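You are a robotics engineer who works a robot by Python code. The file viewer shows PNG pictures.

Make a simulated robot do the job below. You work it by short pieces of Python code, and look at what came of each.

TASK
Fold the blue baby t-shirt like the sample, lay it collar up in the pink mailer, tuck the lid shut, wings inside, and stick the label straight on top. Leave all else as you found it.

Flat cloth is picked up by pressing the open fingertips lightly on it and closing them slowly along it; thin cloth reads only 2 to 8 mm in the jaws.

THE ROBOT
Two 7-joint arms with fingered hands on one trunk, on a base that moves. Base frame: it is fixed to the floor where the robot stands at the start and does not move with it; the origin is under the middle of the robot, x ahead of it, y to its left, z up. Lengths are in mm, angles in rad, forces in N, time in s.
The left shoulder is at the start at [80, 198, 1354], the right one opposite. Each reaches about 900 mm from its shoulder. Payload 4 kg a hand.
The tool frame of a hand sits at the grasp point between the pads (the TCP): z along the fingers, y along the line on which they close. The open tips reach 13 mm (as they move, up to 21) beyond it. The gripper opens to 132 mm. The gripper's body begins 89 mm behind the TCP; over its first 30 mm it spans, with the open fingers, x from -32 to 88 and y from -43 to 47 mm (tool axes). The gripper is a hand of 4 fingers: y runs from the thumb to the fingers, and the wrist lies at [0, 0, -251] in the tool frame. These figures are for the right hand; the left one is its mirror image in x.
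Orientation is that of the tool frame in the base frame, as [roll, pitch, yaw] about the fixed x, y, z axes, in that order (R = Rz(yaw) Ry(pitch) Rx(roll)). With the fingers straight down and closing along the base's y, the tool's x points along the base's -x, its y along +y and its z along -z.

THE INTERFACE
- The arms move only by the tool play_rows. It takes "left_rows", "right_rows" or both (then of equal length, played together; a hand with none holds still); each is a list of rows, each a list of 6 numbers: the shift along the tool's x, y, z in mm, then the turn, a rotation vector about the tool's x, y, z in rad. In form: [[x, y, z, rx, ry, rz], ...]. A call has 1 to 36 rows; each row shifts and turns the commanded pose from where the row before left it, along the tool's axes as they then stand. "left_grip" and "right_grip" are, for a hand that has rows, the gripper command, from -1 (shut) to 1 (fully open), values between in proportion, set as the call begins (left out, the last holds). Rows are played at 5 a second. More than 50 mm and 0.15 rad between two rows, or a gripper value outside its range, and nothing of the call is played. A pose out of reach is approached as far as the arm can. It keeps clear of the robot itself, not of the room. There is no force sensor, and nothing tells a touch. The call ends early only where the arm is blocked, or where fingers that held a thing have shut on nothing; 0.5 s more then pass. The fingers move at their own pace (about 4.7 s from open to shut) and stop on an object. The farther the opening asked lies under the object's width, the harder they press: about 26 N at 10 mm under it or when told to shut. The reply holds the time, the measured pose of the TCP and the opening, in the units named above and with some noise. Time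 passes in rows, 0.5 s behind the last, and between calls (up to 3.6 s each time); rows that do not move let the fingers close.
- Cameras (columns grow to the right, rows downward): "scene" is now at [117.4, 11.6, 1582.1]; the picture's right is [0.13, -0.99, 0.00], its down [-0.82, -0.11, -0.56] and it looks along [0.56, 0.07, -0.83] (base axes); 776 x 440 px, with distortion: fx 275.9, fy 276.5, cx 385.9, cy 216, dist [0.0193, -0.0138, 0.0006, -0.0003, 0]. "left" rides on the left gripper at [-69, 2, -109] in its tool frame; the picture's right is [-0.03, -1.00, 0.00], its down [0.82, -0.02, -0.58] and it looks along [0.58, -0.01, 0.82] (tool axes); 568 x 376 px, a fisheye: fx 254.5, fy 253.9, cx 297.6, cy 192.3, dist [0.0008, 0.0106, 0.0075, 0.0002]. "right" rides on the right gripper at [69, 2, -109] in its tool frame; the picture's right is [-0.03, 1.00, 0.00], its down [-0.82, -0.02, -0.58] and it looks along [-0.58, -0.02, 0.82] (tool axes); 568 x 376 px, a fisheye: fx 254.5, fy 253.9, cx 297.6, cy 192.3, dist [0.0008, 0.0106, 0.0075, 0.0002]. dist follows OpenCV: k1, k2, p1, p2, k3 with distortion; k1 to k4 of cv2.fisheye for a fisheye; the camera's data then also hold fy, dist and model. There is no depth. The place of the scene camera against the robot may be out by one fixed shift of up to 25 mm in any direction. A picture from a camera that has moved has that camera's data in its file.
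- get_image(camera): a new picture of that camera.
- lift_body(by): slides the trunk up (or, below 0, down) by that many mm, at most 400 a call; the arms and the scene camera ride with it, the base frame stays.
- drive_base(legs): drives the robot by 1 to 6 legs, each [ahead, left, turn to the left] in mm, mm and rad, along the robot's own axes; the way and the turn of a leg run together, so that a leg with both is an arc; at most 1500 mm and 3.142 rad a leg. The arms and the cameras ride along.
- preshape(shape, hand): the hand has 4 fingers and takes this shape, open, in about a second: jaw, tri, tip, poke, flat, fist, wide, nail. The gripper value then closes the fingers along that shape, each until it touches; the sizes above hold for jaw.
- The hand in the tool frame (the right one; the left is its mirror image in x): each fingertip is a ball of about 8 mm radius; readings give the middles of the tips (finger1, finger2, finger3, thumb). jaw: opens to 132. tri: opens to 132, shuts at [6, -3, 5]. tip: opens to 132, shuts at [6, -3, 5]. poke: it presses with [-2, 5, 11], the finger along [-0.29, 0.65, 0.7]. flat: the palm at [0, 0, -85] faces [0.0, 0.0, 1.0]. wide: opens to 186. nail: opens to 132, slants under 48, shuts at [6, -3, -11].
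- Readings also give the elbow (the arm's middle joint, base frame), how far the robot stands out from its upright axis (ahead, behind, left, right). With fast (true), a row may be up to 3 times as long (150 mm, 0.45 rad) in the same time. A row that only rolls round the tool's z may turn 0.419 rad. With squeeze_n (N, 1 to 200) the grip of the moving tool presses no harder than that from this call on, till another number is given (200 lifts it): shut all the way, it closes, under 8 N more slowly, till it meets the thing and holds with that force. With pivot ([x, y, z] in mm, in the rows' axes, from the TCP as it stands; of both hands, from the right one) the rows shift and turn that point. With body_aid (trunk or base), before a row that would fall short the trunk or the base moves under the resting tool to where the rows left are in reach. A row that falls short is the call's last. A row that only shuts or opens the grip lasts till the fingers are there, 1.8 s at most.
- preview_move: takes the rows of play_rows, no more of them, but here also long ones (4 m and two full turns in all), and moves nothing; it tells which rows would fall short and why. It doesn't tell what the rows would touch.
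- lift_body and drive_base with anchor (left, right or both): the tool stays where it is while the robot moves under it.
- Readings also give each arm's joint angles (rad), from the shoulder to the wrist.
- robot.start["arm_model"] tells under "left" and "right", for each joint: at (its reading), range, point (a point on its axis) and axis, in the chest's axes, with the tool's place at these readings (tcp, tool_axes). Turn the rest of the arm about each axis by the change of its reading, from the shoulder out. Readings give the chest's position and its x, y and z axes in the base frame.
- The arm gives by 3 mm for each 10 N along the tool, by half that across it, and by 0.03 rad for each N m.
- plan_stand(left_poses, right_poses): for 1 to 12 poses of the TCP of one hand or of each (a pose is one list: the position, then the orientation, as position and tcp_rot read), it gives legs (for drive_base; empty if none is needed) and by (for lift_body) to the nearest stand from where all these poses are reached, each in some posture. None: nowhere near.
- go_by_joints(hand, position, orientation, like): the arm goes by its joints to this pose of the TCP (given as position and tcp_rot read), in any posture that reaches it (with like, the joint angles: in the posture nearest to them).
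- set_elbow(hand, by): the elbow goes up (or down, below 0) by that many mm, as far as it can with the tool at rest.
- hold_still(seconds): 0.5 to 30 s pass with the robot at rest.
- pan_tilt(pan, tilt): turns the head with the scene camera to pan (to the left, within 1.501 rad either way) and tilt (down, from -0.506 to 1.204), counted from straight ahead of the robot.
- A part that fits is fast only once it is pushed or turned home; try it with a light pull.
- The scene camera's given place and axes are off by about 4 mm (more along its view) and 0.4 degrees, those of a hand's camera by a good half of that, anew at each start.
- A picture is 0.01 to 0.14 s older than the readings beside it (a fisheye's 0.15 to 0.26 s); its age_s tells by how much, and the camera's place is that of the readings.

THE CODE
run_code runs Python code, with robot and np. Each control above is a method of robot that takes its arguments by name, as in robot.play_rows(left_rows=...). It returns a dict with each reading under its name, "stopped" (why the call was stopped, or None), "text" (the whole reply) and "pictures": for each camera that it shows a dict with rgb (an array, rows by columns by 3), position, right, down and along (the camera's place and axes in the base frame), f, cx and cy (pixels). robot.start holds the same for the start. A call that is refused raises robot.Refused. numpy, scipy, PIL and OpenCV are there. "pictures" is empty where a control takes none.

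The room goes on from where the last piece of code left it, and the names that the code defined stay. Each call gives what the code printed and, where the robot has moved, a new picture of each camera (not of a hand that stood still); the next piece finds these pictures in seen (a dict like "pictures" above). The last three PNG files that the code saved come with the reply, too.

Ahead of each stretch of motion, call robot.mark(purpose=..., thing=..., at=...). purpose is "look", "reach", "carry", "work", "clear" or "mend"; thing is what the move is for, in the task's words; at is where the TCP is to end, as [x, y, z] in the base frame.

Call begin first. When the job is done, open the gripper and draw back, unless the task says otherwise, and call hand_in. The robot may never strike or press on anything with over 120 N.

Request:
begin()

```text
The code runs in /workdir/runs/start0.
time: 0.0
left_position: [379.2, 257.8, 916.4]
left_tcp_rot: [-3.142, -0.003, 3.14]
left_width: 132.0
left_shape: jaw
left_fingertips: [[-18.3, 73.9, 5.6], [18.5, 74.3, 5.3], [18.2, -74.7, 4.9], [-17.7, -74.6, 5.5]]
left_joint angles: [0.199, -0.686, 1.19, 1.428, 0.99, -2.506, 2.361]
left_elbow: [86.0, 199.0, 1095.0]
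right_position: [437.0, -139.7, 941.5]
right_tcp_rot: [-3.142, -0.002, 3.142]
right_width: 132.0
right_shape: jaw
right_fingertips: [[18.6, 73.9, 4.3], [-18.2, 73.6, 5.5], [-17.8, -73.8, 5.0], [17.2, -74.3, 4.5]]
right_joint angles: [-0.161, -0.585, 1.461, 1.005, 2.225, 2.409, 0.817]
right_elbow: [138.0, -188.0, 1134.0]
trunk travel left (down, up): [-764.0, 76.0]
robot x, y, heading: [-0.3, 1.1, 0.0]
stands out: [500.0, 280.0, 340.0, 280.0]
chest position: [1.7, 0.3, 1354.1]
chest axes: [[1.0, 0.0, -0.0013], [0.0, 1.0, -0.0002], [0.0013, 0.0002, 1.0]]
head pan, tilt: [0.131, 0.972]
at 0 s; pictures: scene, right, left
```

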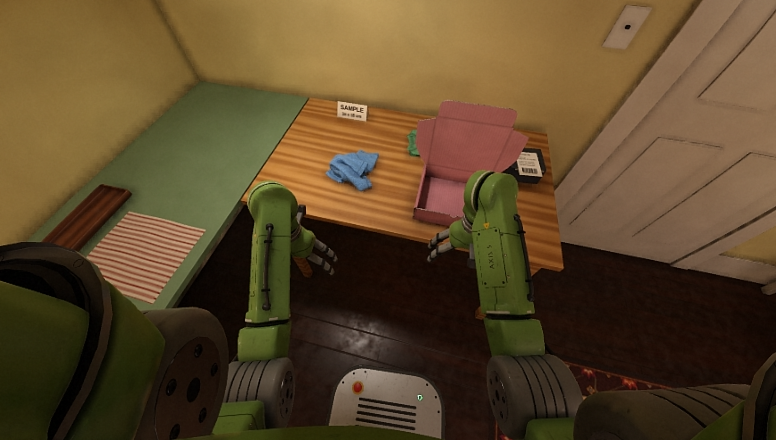

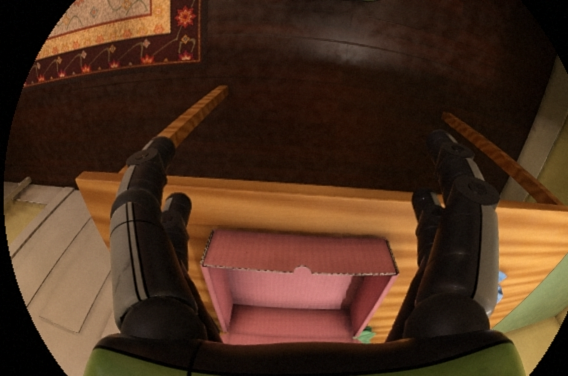

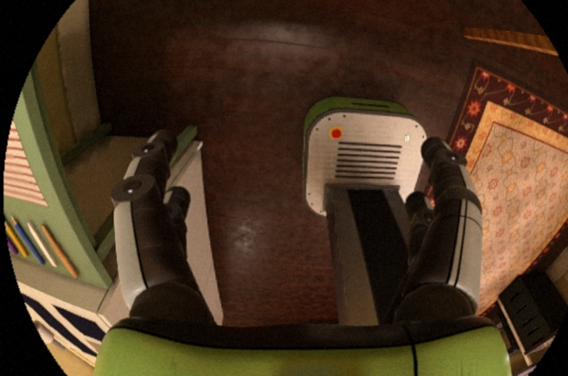

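```python
import cv2, json
from PIL import Image
s=robot.start
print(s.keys())
for k,v in s.items():
    if k not in('pictures',): print(k, str(v)[:3000])
for c,p in s['pictures'].items():
    print(c,{k:(v if k!='rgb' else v.shape) for k,v in p.items()})
im=s['pictures']['scene']['rgb']
Image.fromarray(im[70:290,230:590]).resize((1440,880),Image.LANCZOS).save('a.png')
```

```text
dict_keys(['stopped', 'text', 'time', 'left_position', 'left_tcp_rot', 'left_width', 'left_shape', 'left_fingertips', 'left_joint angles', 'left_elbow', 'right_position', 'right_tcp_rot', 'right_width', 'right_shape', 'right_fingertips', 'right_joint angles', 'right_elbow', 'trunk travel left (down, up)', 'robot x, y, heading', 'stands out', 'chest position', 'chest axes', 'head pan, tilt', 'pictures', 'arm_model'])
stopped None
text time: 0.0
left_position: [379.2, 257.8, 916.4]
left_tcp_rot: [-3.142, -0.003, 3.14]
left_width: 132.0
left_shape: jaw
left_fingertips: [[-18.3, 73.9, 5.6], [18.5, 74.3, 5.3], [18.2, -74.7, 4.9], [-17.7, -74.6, 5.5]]
left_joint angles: [0.199, -0.686, 1.19, 1.428, 0.99, -2.506, 2.361]
left_elbow: [86.0, 199.0, 1095.0]
right_position: [437.0, -139.7, 941.5]
right_tcp_rot: [-3.142, -0.002, 3.142]
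right_width: 132.0
right_shape: jaw
right_fingertips: [[18.6, 73.9, 4.3], [-18.2, 73.6, 5.5], [-17.8, -73.8, 5.0], [17.2, -74.3, 4.5]]
right_joint angles: [-0.161, -0.585, 1.461, 1.005, 2.225, 2.409, 0.817]
right_elbow: [138.0, -188.0, 1134.0]
trunk travel left (down, up): [-764.0, 76.0]
robot x, y, heading: [-0.3, 1.1, 0.0]
stands out: [500.0, 280.0, 340.0, 280.0]
chest position: [1.7, 0.3, 1354.1]
chest axes: [[1.0, 0.0, -0.0013], [0.0, 1.0, -0.0002], [0.0013, 0.0002, 1.0]]
head pan, tilt: [0.131, 0.972]
time 0.0
left_position [379.2, 257.8, 916.4]
left_tcp_rot [-3.142, -0.003, 3.14]
left_width 132.0
left_shape jaw
left_fingertips [[-18.3, 73.9, 5.6], [18.5, 74.3, 5.3], [18.2, -74.7, 4.9], [-17.7, -74.6, 5.5]]
left_joint angles [0.199, -0.686, 1.19, 1.428, 0.99, -2.506, 2.361]
left_elbow [86.0, 199.0, 1095.0]
right_position [437.0, -139.7, 941.5]
right_tcp_rot [-3.142, -0.002, 3.142]
right_width 132.0
right_shape jaw
right_fingertips [[18.6, 73.9, 4.3], [-18.2, 73.6, 5.5], [-17.8, -73.8, 5.0], [17.2, -74.3, 4.5]]
right_joint angles [-0.161, -0.585, 1.461, 1.005, 2.225, 2.409, 0.817]
right_elbow [138.0, -188.0, 1134.0]
trunk travel left (down, up) [-764.0, 76.0]
robot x, y, heading [-0.3, 1.1, 0.0]
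stands out [500.0, 280.0, 340.0, 280.0]
chest position [1.7, 0.3, 1354.1]
chest axes [[1.0, 0.0, -0.0013], [0.0, 1.0, -0.0002], [0.0013, 0.0002, 1.0]]
head pan, tilt [0.131, 0.972]
arm_model {'left': {'at': [0.19827, -0.68644, 1.18979, 1.4275, 0.98873, -2.50664, 2.36073], 'range': [[-1.8675, 1.8675], [-1.15192, 2.16421], [-0.45379, 1.65806], [0.03491, 2.56563], [-2.86234, 2.86234], [-2.86234, 2.86234], [-3.00197, 3.00197]], 'point': [[78.2, 197.2, 100.3], [78.3, 197.3, 0.3], [-25.9, 176.3, -129.8], [84.6, 198.5, -259.3], [186.7, 219.0, -258.5], [376.9, 257.2, -185.2], [376.9, 257.3, -255.2]], 'axis': [[-0.0013, -0.0002, 1.0], [0.1969, -0.9804, 0.0001], [0.1969, -0.9804, 0.0001], [0.1969, -0.9804, 0.0001], [-0.9171, -0.1842, -0.3535], [-0.6157, -0.6092, 0.4998], [0.0001, -0.0007, 1.0]], 'slides': [False, False, False, False, False, False, False], 'tcp': [376.9, 257.4, -436.5], 'tool_axes': [[-1.0, 0.0011, 0.0001], [0.0011, 1.0, 0.0007], [-0.0001, 0.0007, -1.0]]}, 'right': {'at': [-0.16074, -0.58538, 1.46119, 1.00566, 2.22564, 2.40786, 0.81647], 'range': [[-1.8675, 1.8675], [-1.15192, 2.16421], [-0.45379, 1.65806], [0.03491, 2.56563], [-2.86234, 2.86234], [-2.86234, 2.86234], [-3.00197, 3.00197]], 'point': [[78.2, -197.8, 100.2], [78.3, -197.8, 0.2], [-13.1, -212.6, -139.9], [137.1, -188.3, -219.6], [239.7, -171.6, -223.9], [434.6, -140.0, -160.3], [434.7, -140.0, -230.3]], 'axis': [[0.0013, 0.0002, -1.0], [0.16, -0.9871, 0.0], [0.16, -0.9871, 0.0], [0.16, -0.9871, 0.0], [0.9395, 0.1523, 0.3068], [0.5935, 0.6305, -0.5002], [0.0001, -0.0002, -1.0]], 'slides': [False, False, False, False, False, False, False], 'tcp': [434.7, -140.1, -411.6], 'tool_axes': [[-1.0, 0.0007, -0.0001], [0.0007, 1.0, -0.0002], [0.0001, -0.0002, -1.0]]}}
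scene {'position': array([ 117.4,   11.6, 1582.1]), 'right': array([ 0.1306, -0.9914,  0.    ]), 'down': array([-0.82 , -0.108, -0.562]), 'along': array([ 0.5572,  0.0734, -0.8271]), 'f': 275.9, 'cx': 385.9, 'cy': 216.0, 'fy': 276.5, 'dist': array([ 0.0193, -0.0138,  0.0006, -0.0003,  0.    ]), 'model': 'radial', 'age_s': 0.095, 'rgb': (440, 776, 3)}
right {'position': array([ 367.8, -137.5, 1050.6]), 'right': array([ 0.0275,  0.9997, -0.0028]), 'down': array([ 0.8169, -0.0209,  0.5764]), 'along': array([ 0.5762, -0.0182, -0.8172]), 'f': 254.5, 'cx': 297.6, 'cy': 192.3, 'fy': 253.9, 'dist': array([0.0008, 0.0106, 0.0075, 0.0002]), 'model': 'fisheye', 'age_s': 0.198, 'rgb': (376, 568, 3)}
left {'position': array([ 448.1,  259.7, 1025.3]), 'right': array([ 0.0226, -0.9997,  0.0019]), 'down': array([-0.8152, -0.0173,  0.5791]), 'along': array([-0.5788, -0.0146, -0.8153]), 'f': 254.5, 'cx': 297.6, 'cy': 192.3, 'fy': 253.9, 'dist': array([0.0008, 0.0106, 0.0075, 0.0002]), 'model': 'fisheye', 'age_s': 0.208, 'rgb': (376, 568, 3)}
at 0 s; pictures: a.png
```

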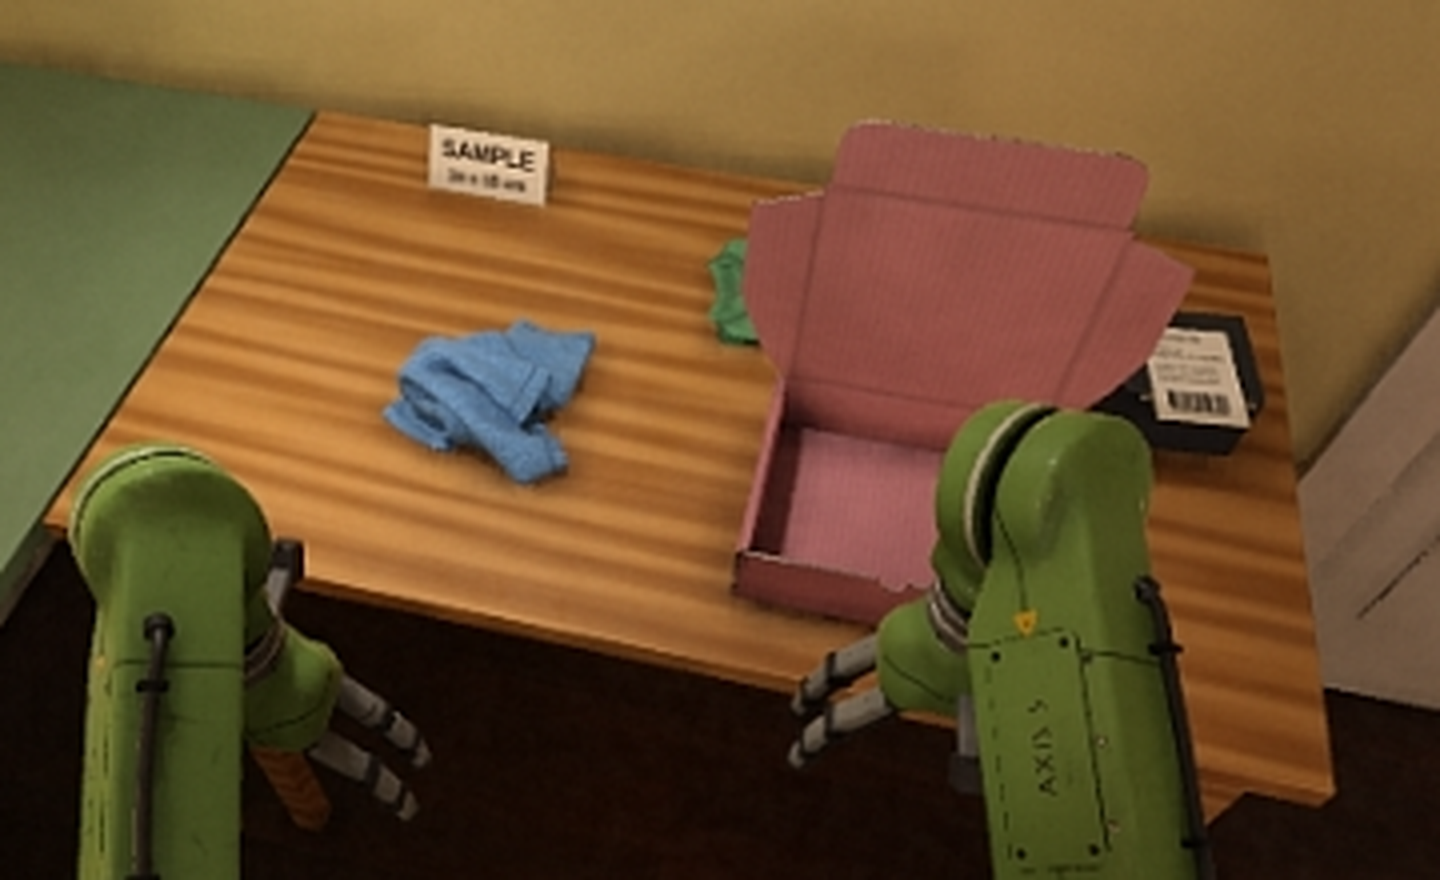

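```python
from scipy.spatial.transform import Rotation as Rot
np.set_printoptions(precision=1,suppress=True,linewidth=160)
def Kof(p): return np.array([[p['f'],0,p['cx']],[0,p.get('fy',p['f']),p['cy']],[0,0,1.]])
def Rc(p): return np.stack([p['right'],p['down'],p['along']],1).astype(float)
def ray(p,uv):
    uv=np.array(uv,float).reshape(-1,1,2)
    if p['model']=='fisheye':
        x=(uv[:,0,0]-p['cx'])/p['f']; y=(uv[:,0,1]-p['cy'])/p['fy']
        td=np.hypot(x,y); k=p['dist']; t=td.copy()
        for _ in range(20):
            t=t-(t*(1+k[0]*t**2+k[1]*t**4+k[2]*t**6+k[3]*t**8)-td)/(1+3*k[0]*t**2+5*k[1]*t**4+7*k[2]*t**6+9*k[3]*t**8)
        sc=np.sin(t)/np.maximum(td,1e-9)
        d=np.stack([x*sc,y*sc,np.cos(t)],1)
    else:
        n=cv2.undistortPoints(uv,Kof(p),np.array(p['dist'],float))[:,0]
        d=np.c_[n,np.ones(len(n))]; d/=np.linalg.norm(d,axis=1)[:,None]
    return d@Rc(p).T
def proj(p,P):
    P=np.array(P,float).reshape(-1,3); c=(P-p['position'])@Rc(p)
    if p['model']=='fisheye':
        r=np.hypot(c[:,0],c[:,1]); t=np.arctan2(r,c[:,2]); k=p['dist']
        td=t*(1+k[0]*t**2+k[1]*t**4+k[2]*t**6+k[3]*t**8)
        s_=td/np.maximum(r,1e-9)
        return np.stack([p['cx']+p['f']*c[:,0]*s_,p['cy']+p['fy']*c[:,1]*s_],1)
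    k1,k2,p1,p2,k3=p['dist']
    x=c[:,0]/np.maximum(c[:,2],1e-3); y=c[:,1]/np.maximum(c[:,2],1e-3); r2=x*x+y*y
    f=1+k1*r2+k2*r2**2+k3*r2**3
    f=np.where(r2>4,1,f)
    xd=x*f+2*p1*x*y+p2*(r2+2*x*x); yd=y*f+p1*(r2+2*y*y)+2*p2*x*y
    return np.stack([p['cx']+p['f']*xd,p['cy']+p['fy']*yd],1)
def onz(p,uv,z):
    d=ray(p,uv); t=(z-p['position'][2])/d[:,2]
    return p['position']+d*t[:,None]
def tri(*obs):
    A=np.zeros((3,3));b=np.zeros(3)
    for p,uv in obs:
        d=ray(p,uv)[0]; M=np.eye(3)-np.outer(d,d); A+=M; b+=M@p['position']
    X=np.linalg.solve(A,b)
    return X,[float(np.linalg.norm(proj(p,X)[0]-np.array(uv))) for p,uv in obs]
def crop(p,x0,y0,x1,y1,sc,name,grid=True,gamma=1.0):
    im=p['rgb'] if isinstance(p,dict) else p
    c=im[y0:y1,x0:x1].astype(np.float32)
    c=(255*(c/255)**gamma).clip(0,255).astype(np.uint8)
    c=cv2.resize(c,None,fx=sc,fy=sc,interpolation=cv2.INTER_CUBIC)
    if grid:
        st=10 if (x1-x0)<160 else 20 if (x1-x0)<330 else 50
        for x in range(-(-x0//st)*st,x1,st):
            X=int((x-x0+.5)*sc); cv2.line(c,(X,0),(X,8),(255,255,0),1); cv2.putText(c,str(x),(X-12,20),0,.4,(255,255,0),1)
        for y in range(-(-y0//st)*st,y1,st):
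            Y=int((y-y0+.5)*sc); cv2.line(c,(0,Y),(8,Y),(255,255,0),1); cv2.putText(c,str(y),(10,Y+4),0,.4,(255,255,0),1)
    if name: Image.fromarray(c).save(name)
    return c
def avg(cam,n=6):
    ps=[robot.get_image(camera=cam)['pictures'][cam] for _ in range(n)]
    p=dict(ps[-1]); p['rgb']=np.mean([q['rgb'].astype(np.float32) for q in ps],0).round().astype(np.uint8)
    for k in('position','right','down','along'): p[k]=np.mean([q[k] for q in ps],0)
    return p
S0=avg('scene',8); R0=avg('right',8)
crop(S0,320,85,440,200,10,'a.png')
crop(S0,400,90,580,280,6,'b.png')
crop(R0,60,150,420,376,4,'c.png')
```

```text
at 0 s; pictures: a.png, b.png, c.png
```

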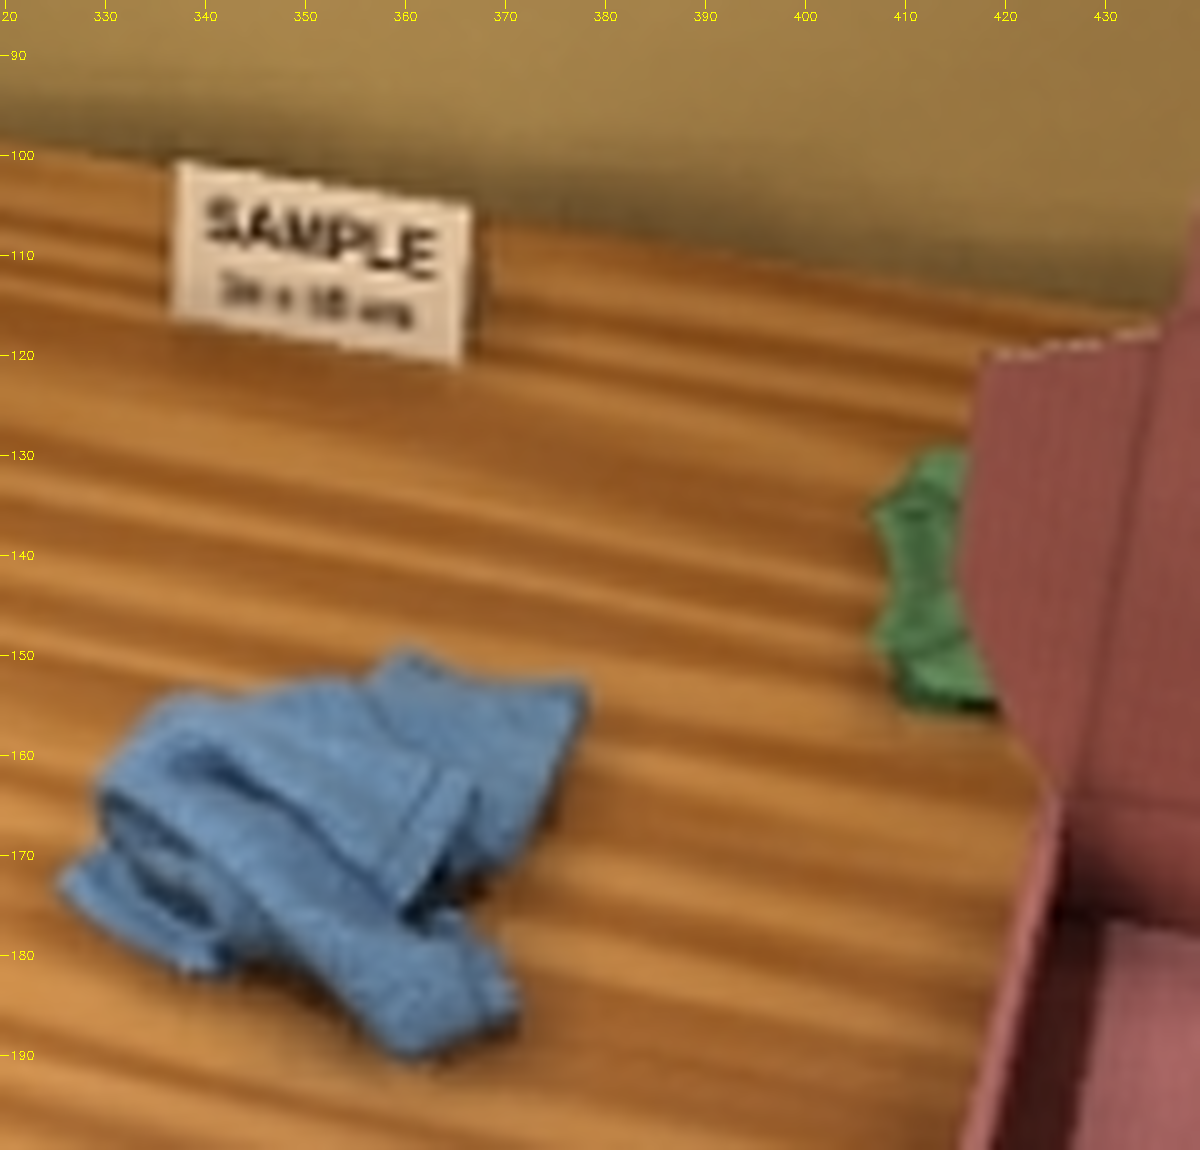

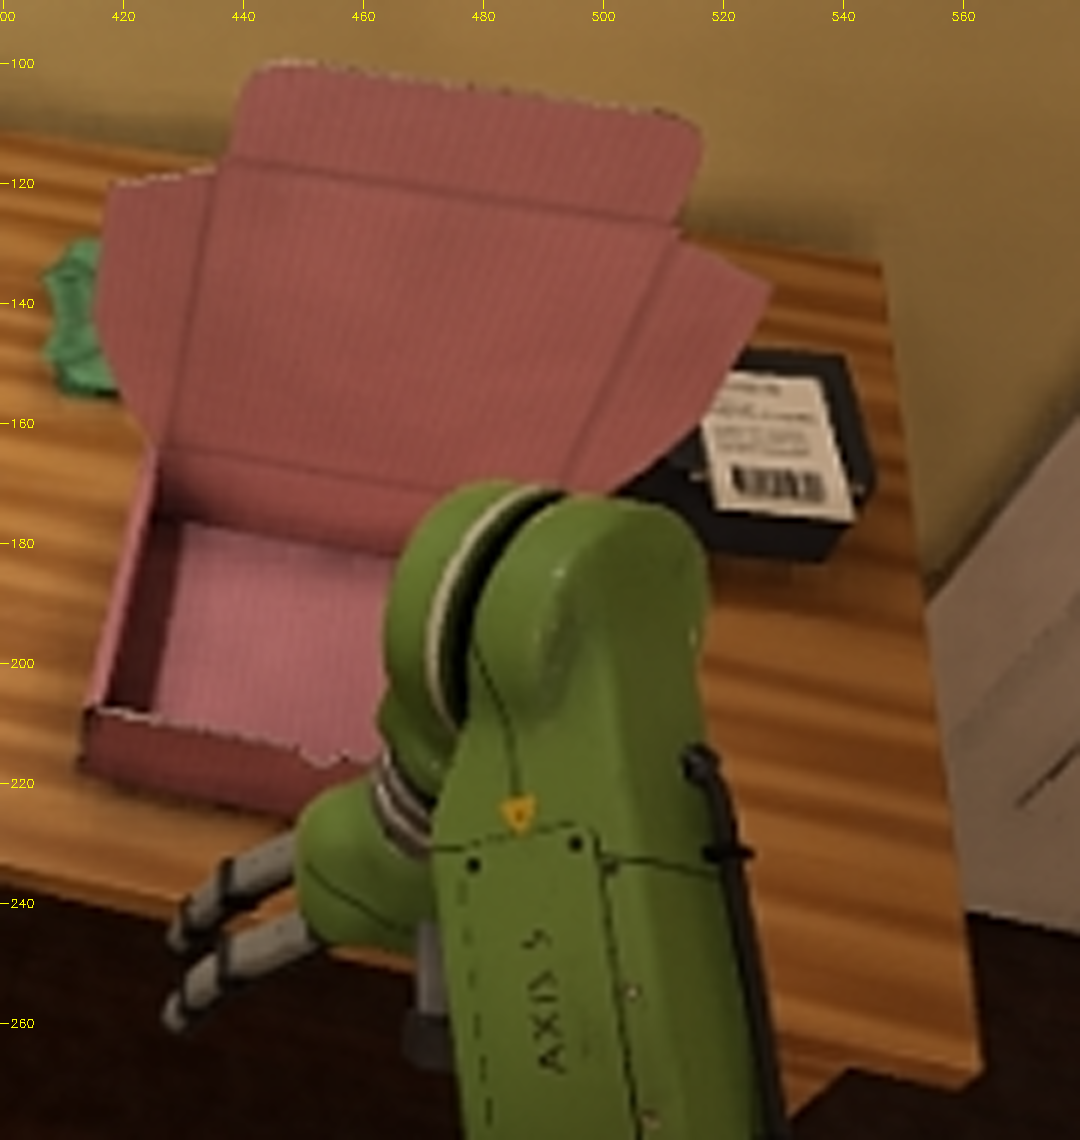

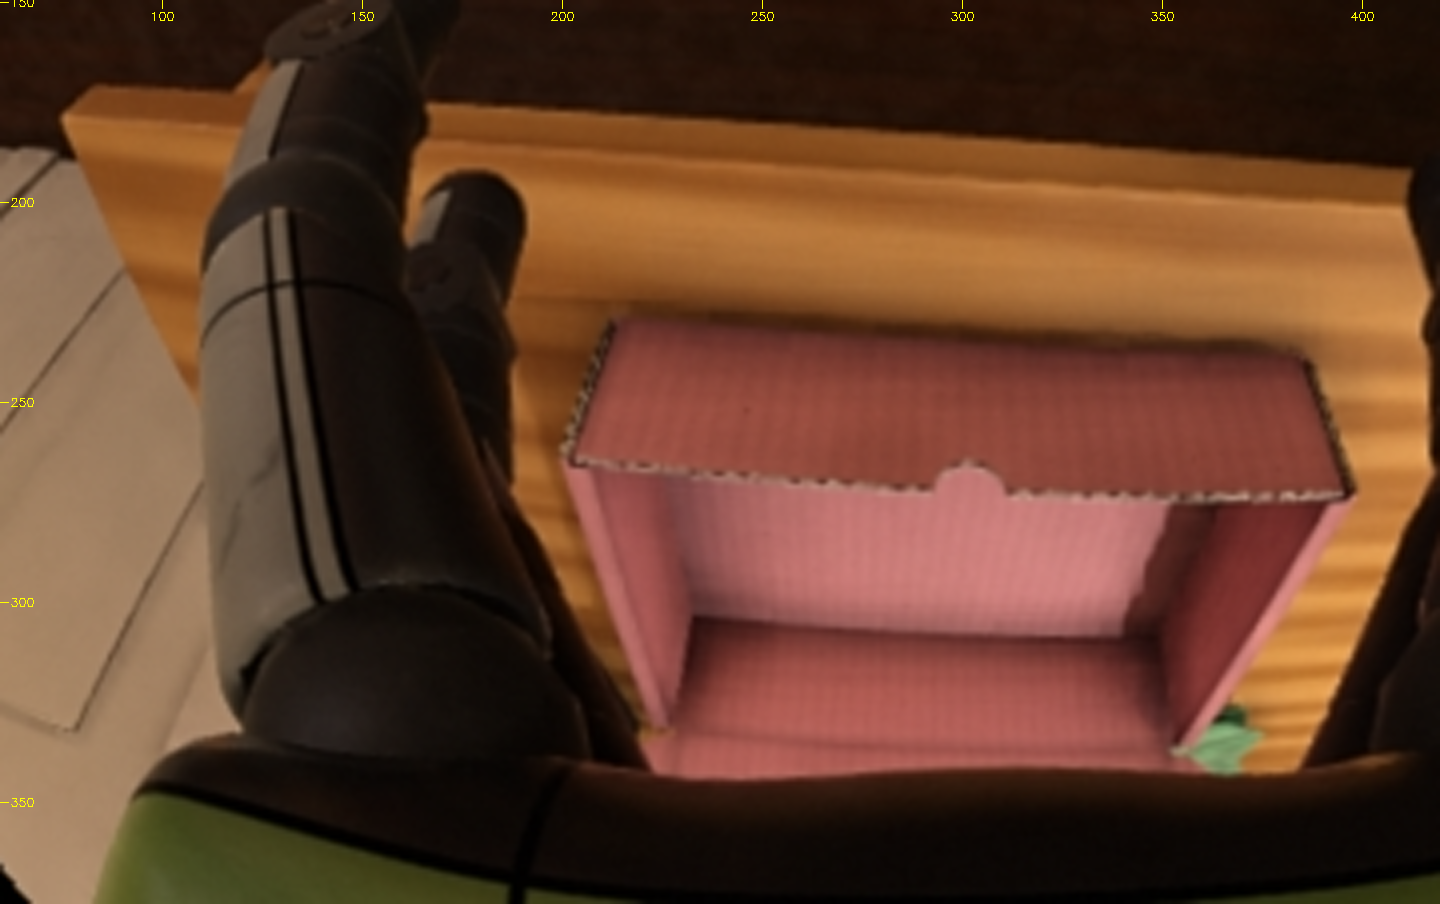

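```python
print('table corner',tri((S0,(563,268)),(R0,(75,179))))
print('box FL top',tri((S0,(413.7,207.5)),(R0,(398,273.5))))
print('box FL bot',tri((S0,(412.5,217.5)),(R0,(386,238))))
print('box BL top',tri((S0,(425.5,164)),(R0,(354,337.5))))
print('notch',tri((S0,(453.5,216.8)),(R0,(302,265.5))))
print('BL inner bottom',tri((S0,(425.5,175.5)),(R0,(350,309))))
def topview(p,z,x0,x1,y0,y1,sc=1.5,name=None,grid=50,gamma=1.0):
    # up = +x, left = +y
    xs=np.arange(x1,x0,-1/sc); ys=np.arange(y1,y0,-1/sc)
    X,Y=np.meshgrid(xs,ys,indexing='ij')
    uv=proj(p,np.stack([X.ravel(),Y.ravel(),np.full(X.size,z)],1)).astype(np.float32)
    o=cv2.remap(p['rgb'],uv[:,0].reshape(X.shape),uv[:,1].reshape(X.shape),cv2.INTER_CUBIC)
    if gamma!=1: o=(255*(o/255.)**gamma).astype(np.uint8)
    if grid:
        o2=o.copy()
        for x in range(int(np.ceil(x0/grid))*grid,int(x1),grid):
            r=int(round((x1-x)*sc)); cv2.line(o2,(0,r),(o.shape[1],r),(255,255,255),1)
        for y in range(int(np.ceil(y0/grid))*grid,int(y1),grid):
            c=int(round((y1-y)*sc)); cv2.line(o2,(c,0),(c,o.shape[0]),(255,255,255),1)
        o=cv2.addWeighted(o,.78,o2,.22,0)
        for x in range(int(np.ceil(x0/grid))*grid,int(x1),grid):
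            r=int(round((x1-x)*sc)); cv2.putText(o,str(x),(2,r+4),0,.45,(255,255,0),1)
        for y in range(int(np.ceil(y0/grid))*grid,int(y1),grid):
            c=int(round((y1-y)*sc)); cv2.putText(o,str(y),(c-14,12),0,.45,(255,255,0),1)
    if name: Image.fromarray(o).save(name)
    return o
```

```text
table corner (array([ 505.5, -458.5,  823.8]), [2.6330579652881947, 5.283613982141507])
box FL top (array([651.6,  -7.8, 852.5]), [0.7325675138294714, 1.712570242944958])
box FL bot (array([658.2,  -7.5, 779.5]), [1.6080727010103, 3.502429988498629])
box BL top (array([851.3, -39.3, 858.7]), [0.7128061459687021, 1.287044368917143])
notch (array([ 650. , -141.1,  828.8]), [0.4745713985169943, 1.1028754558880498])
BL inner bottom (array([853.3, -43.1, 793.2]), [0.45333516074727914, 0.820499932297044])
at 0 s; pictures: none, as the robot has not moved
```

```python
def RT(rpy): return Rot.from_euler('xyz',rpy).as_matrix()
def tips(st,h):
    return np.array(st[h+'_position'])+np.array(st[h+'_fingertips'])@RT(st[h+'_tcp_rot']).T
for h in('left','right'):
    T=tips(s,h); print(h,T,proj(S0,T))
c1=crop(S0,295,225,355,285,10,None,gamma=.6);c2=crop(S0,410,215,470,275,10,None,gamma=.6)
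Image.fromarray(np.hstack([c1,c2])).save('a.png')
for h in('left','right'):
    T=tips(s,h); print(h,proj(s['pictures'][h],T))
```

```text
left [[397.6 331.7 910.8]
 [360.8 332.1 911.2]
 [360.9 183.1 911.5]
 [396.8 183.2 910.8]] [[280.1 258.7]
 [275.  271.6]
 [331.5 278.6]
 [334.9 265.6]]
right [[ 418.4  -65.8  937.3]
 [ 455.2  -66.1  936. ]
 [ 454.8 -213.5  936.4]
 [ 419.8 -214.   937. ]] [[432.  265.4]
 [432.6 252.5]
 [490.7 259.5]
 [492.1 272.2]]
left [[160.9 143.2]
 [174.8 198.6]
 [418.7 202.9]
 [435.1 150.1]]
right [[435.5 144.4]
 [419.6 198.6]
 [178.4 203.5]
 [160.6 153.2]]
at 0 s; pictures: a.png
```

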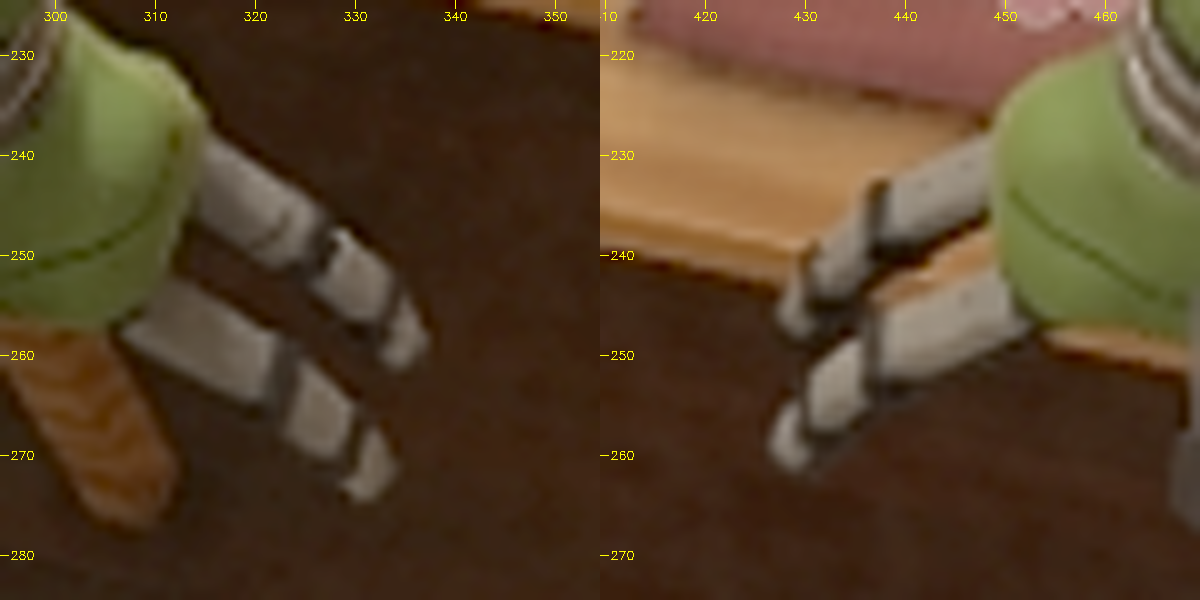

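```python
from scipy.optimize import least_squares
def adj(p,dp,dr=(0,0,0)):
    q=dict(p); q['position']=p['position']+np.array(dp); R=Rot.from_rotvec(dr).as_matrix()
    for k in('right','down','along'): q[k]=R@p[k]
    return q
TL=tips(s,'left');TR=tips(s,'right')
fo=[(TL[3],(334.5,258.7)),(TL[2],(331,272.2)),(TR[1],(429.8,245.7)),(TR[0],(429.2,258.9))]
pr=[((563,268),(75,179),'t'),((413.7,207.5),(398,273.5),'h'),((412.5,217.5),(386,238),'t'),((425.5,164),(354,337.5),'h'),((453.5,216.8),(302,265.5),None),((425.5,175.5),(350,309),'f')]
def res(x):
    S=adj(S0,x[:3],x[3:6]); R=adj(R0,x[6:9],x[9:12]); zt,zh=x[12:14]; P=x[14:].reshape(-1,3)
    r=[x[:3]/15,x[3:6]/.005,x[6:9]/1.5,x[9:12]/.003]
    for X,uv in fo: r.append((proj(S,X)[0]-uv)/.5)
    for (a,b,t),X in zip(pr,P):
        r+= [(proj(S,X)[0]-a)/.6,(proj(R,X)[0]-b)/.7]
        if t=='t': r.append([(X[2]-zt)/.5])
        if t=='f': r.append([(X[2]-zt-3)/1])
        if t=='h': r.append([(X[2]-zh)/1])
    return np.concatenate(r)
x0=np.r_[np.zeros(12),790,850,np.concatenate([tri((S0,a),(R0,b))[0] for a,b,t in pr])]
o=least_squares(res,x0); x=o.x
print(o.cost,x[:3],np.degrees(x[3:6]),x[6:9],np.degrees(x[9:12]),x[12:14]);print(x[14:].reshape(-1,3))
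cov=np.linalg.inv(o.jac.T@o.jac);print(np.sqrt(np.diag(cov))[:14])
SD=x[:3].copy();SR=x[3:6].copy();ZT=x[12]
Sc=adj(S0,SD,SR)
topview(Sc,ZT,400,1250,-650,750,1.0,'a.png')
```

```text
9.542340826432062 [-18.7  -7.    4.1] [ 0.   0.1 -0. ] [ 0.1 -0.3  0.1] [ 0.  0. -0.] [803.5 868.5]
[[ 507.5 -482.2  803.6]
 [ 626.2  -17.4  868.3]
 [ 627.4  -17.5  803.5]
 [ 825.9  -46.2  868.7]
 [ 609.  -140.4  860.6]
 [ 825.   -48.5  806.7]]
[3.2 3.4 3.3 0.  0.  0.  1.3 1.3 1.4 0.  0.  0.  3.3 3.2]
at 0 s; pictures: a.png
```

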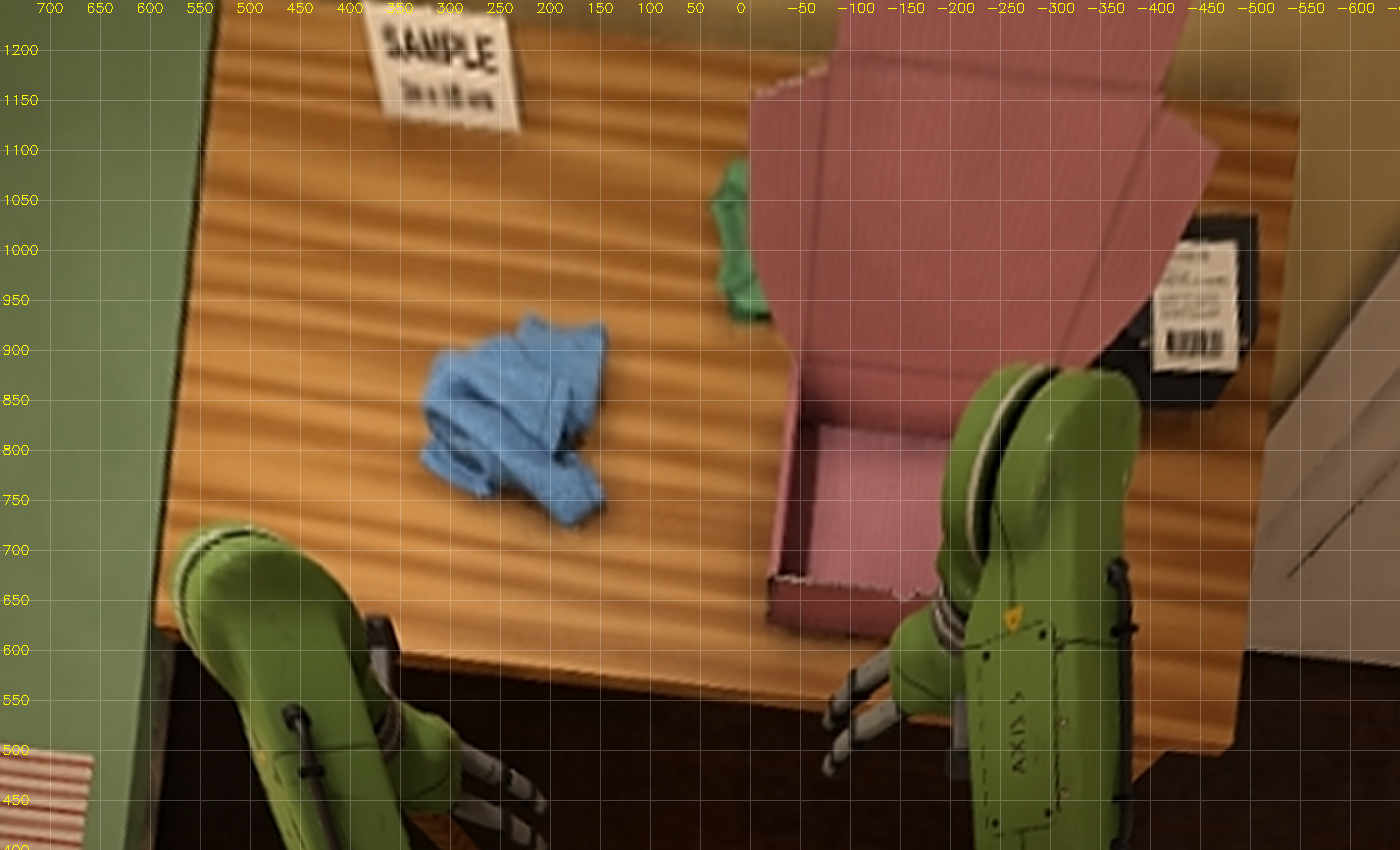

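```python
L0=avg('left',6)
crop(L0,0,0,568,376,2.4,'a.png',gamma=.6)
topview(L0,0,-500,900,-600,1000,.7,'b.png',grid=100,gamma=.6)
topview(Sc,0,-100,1200,-800,1100,.7,'c.png',grid=100,gamma=.5)
print(onz(Sc,[(241,202),(308,98),(547,134),(563,268),(165,305)],ZT))
```

```text
[[ 617.1  589.4  803.5]
 [1252.6  533.5  803.5]
 [1131.8 -551.8  803.5]
 [ 506.5 -481.7  803.5]
 [ 246.9  647.4  803.5]]
at 0 s; pictures: a.png, b.png, c.png
```

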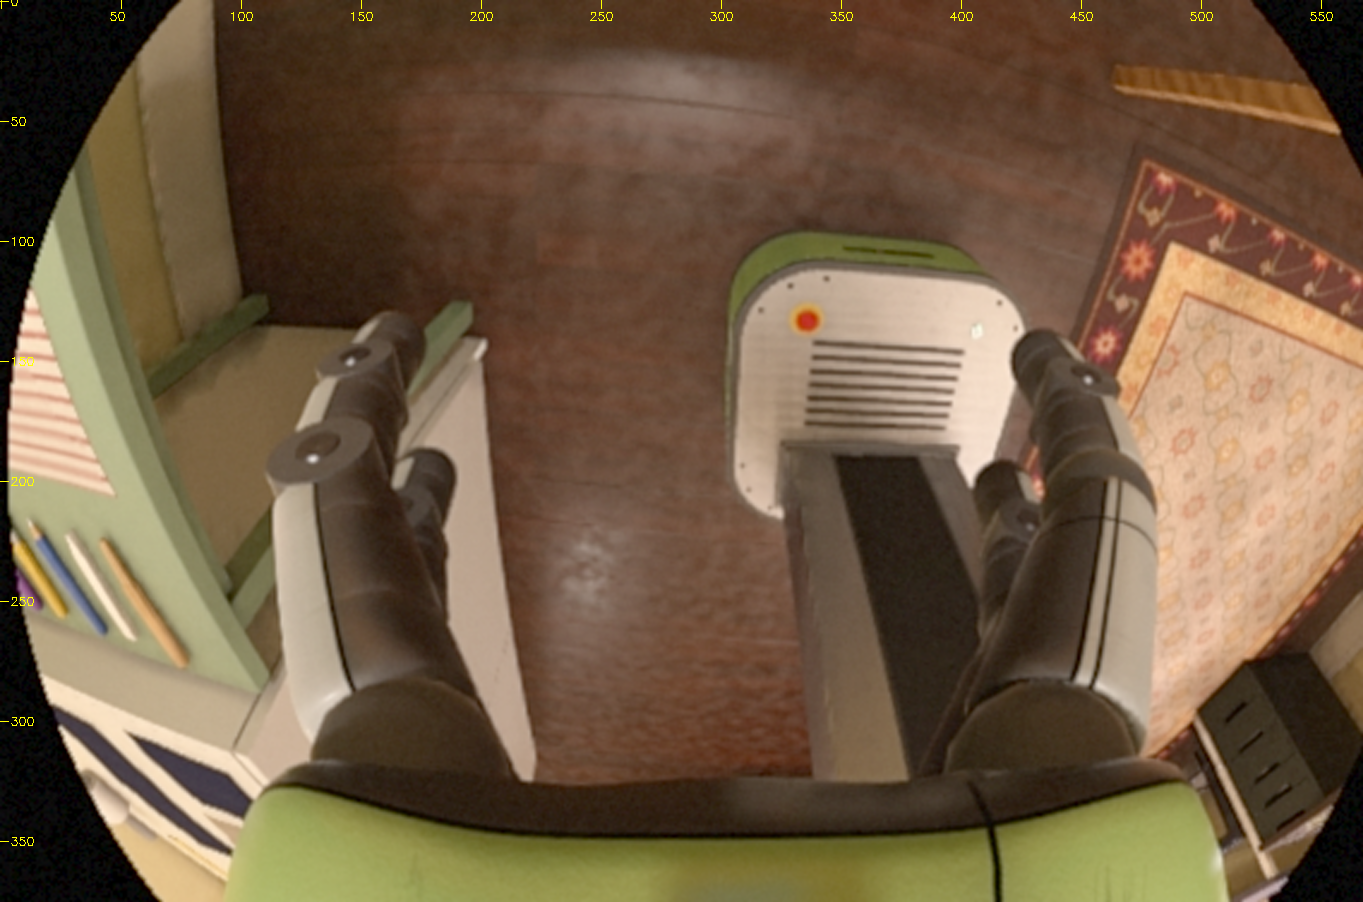

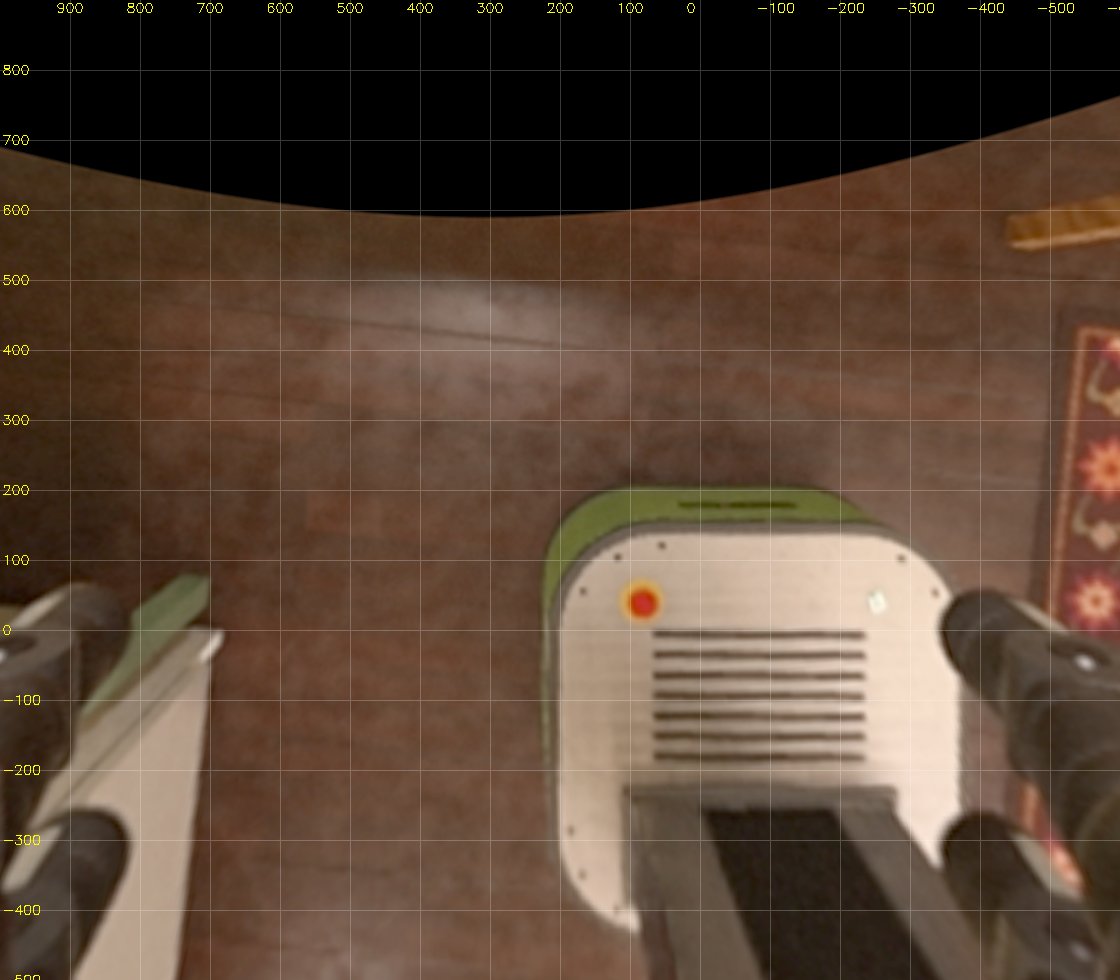

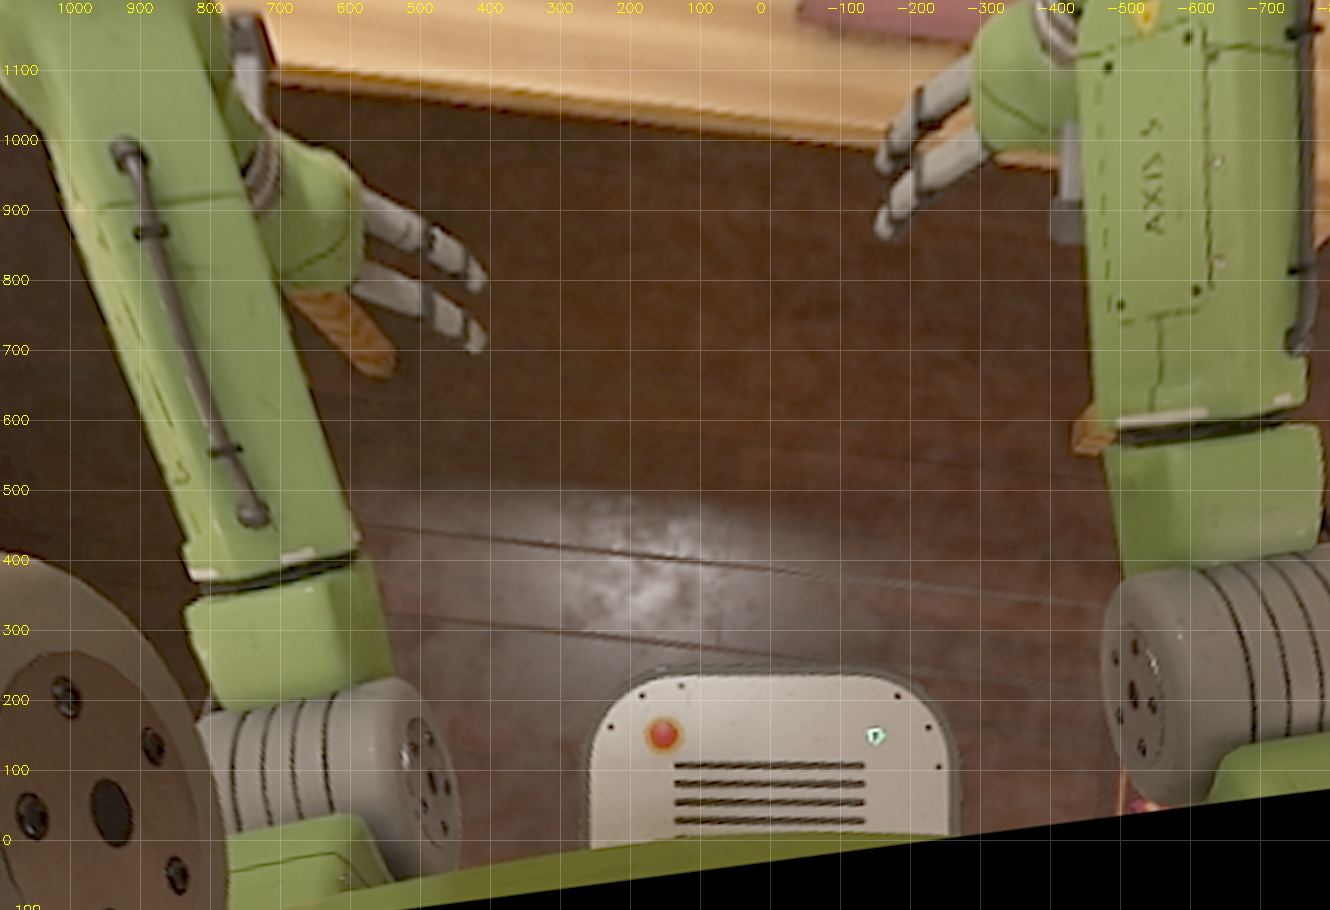

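```python
TH=-0.103
RW=Rot.from_euler('z',TH).as_matrix()   # table frame -> base frame
def T2W(p): return RW@np.array(p,float)
def W2T(p): return RW.T@np.array(p,float)
def mark(purpose,thing,at): robot.mark(purpose=purpose,thing=thing,at=[float(a) for a in T2W(at)])
ST=dict(s)
def upd(r):
    ST.update({k:v for k,v in r.items() if k not in('pictures',)})
    if r.get('stopped'): print('STOPPED:',r['stopped'])
    return r
def pT(p,cam):
    q=dict(p)
    if cam=='scene':
        hd=ST['robot x, y, heading'][2]; Rz=Rot.from_euler('z',hd).as_matrix()
        q=adj(q,Rz@SD,Rz@SR)
    for k in('position','right','down','along'): q[k]=RW.T@q[k]
    return q
def shot(cam,n=5): return pT(avg(cam,n),cam)
def pose(h): return W2T(ST[h+'_position']), RW.T@RT(ST[h+'_tcp_rot'])
def tipsT(h):
    p,R=pose(h); return p+np.array(ST[h+'_fingertips'])@R.T
def status():
    for h in('left','right'):
        p,R=pose(h); print(h,p,'x',np.round(R[:,0],2).tolist(),'z',np.round(R[:,2],2).tolist(),'w',ST[h+'_width'],ST[h+'_shape'],'q',np.round(ST[h+'_joint angles'],2).tolist())
    b=ST['robot x, y, heading']; print('base',W2T([b[0],b[1],0])[:2],round(b[2]-TH,3),'chest z',ST['chest position'][2],'t',ST['time'])
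S0T=pT(S0,'scene');R0T=pT(R0,'right')
mark('reach','blue baby t-shirt',[757,195,941])
upd(robot.drive_base(legs=[[337,318,TH]]))
mark('look','blue baby t-shirt and the sample',[757,195,941])
upd(robot.pan_tilt(pan=0.0,tilt=1.0))
status()
S1=shot('scene',8)
crop(S1,200,60,620,340,3.4,'a.png')
topview(S1,ZT,520,1220,-250,680,1.5,'b.png')
```

```text
left [696.7 590.1 916.4] x [-1.0, -0.0, 0.0] z [-0.0, -0.0, -1.0] w 132.0 jaw q [0.2, -0.67, 1.17, 1.45, 1.02, -2.55, 2.4]
right [754.6 192.6 941.3] x [-1.0, -0.0, 0.0] z [-0.0, -0.0, -1.0] w 132.0 jaw q [-0.16, -0.6, 1.5, 0.98, 2.23, 2.4, 0.82]
base [315.6 329.4] 0.005 chest z 1350.6 t 5.0
at 5 s; pictures: scene, right, left, a.png, b.png
```

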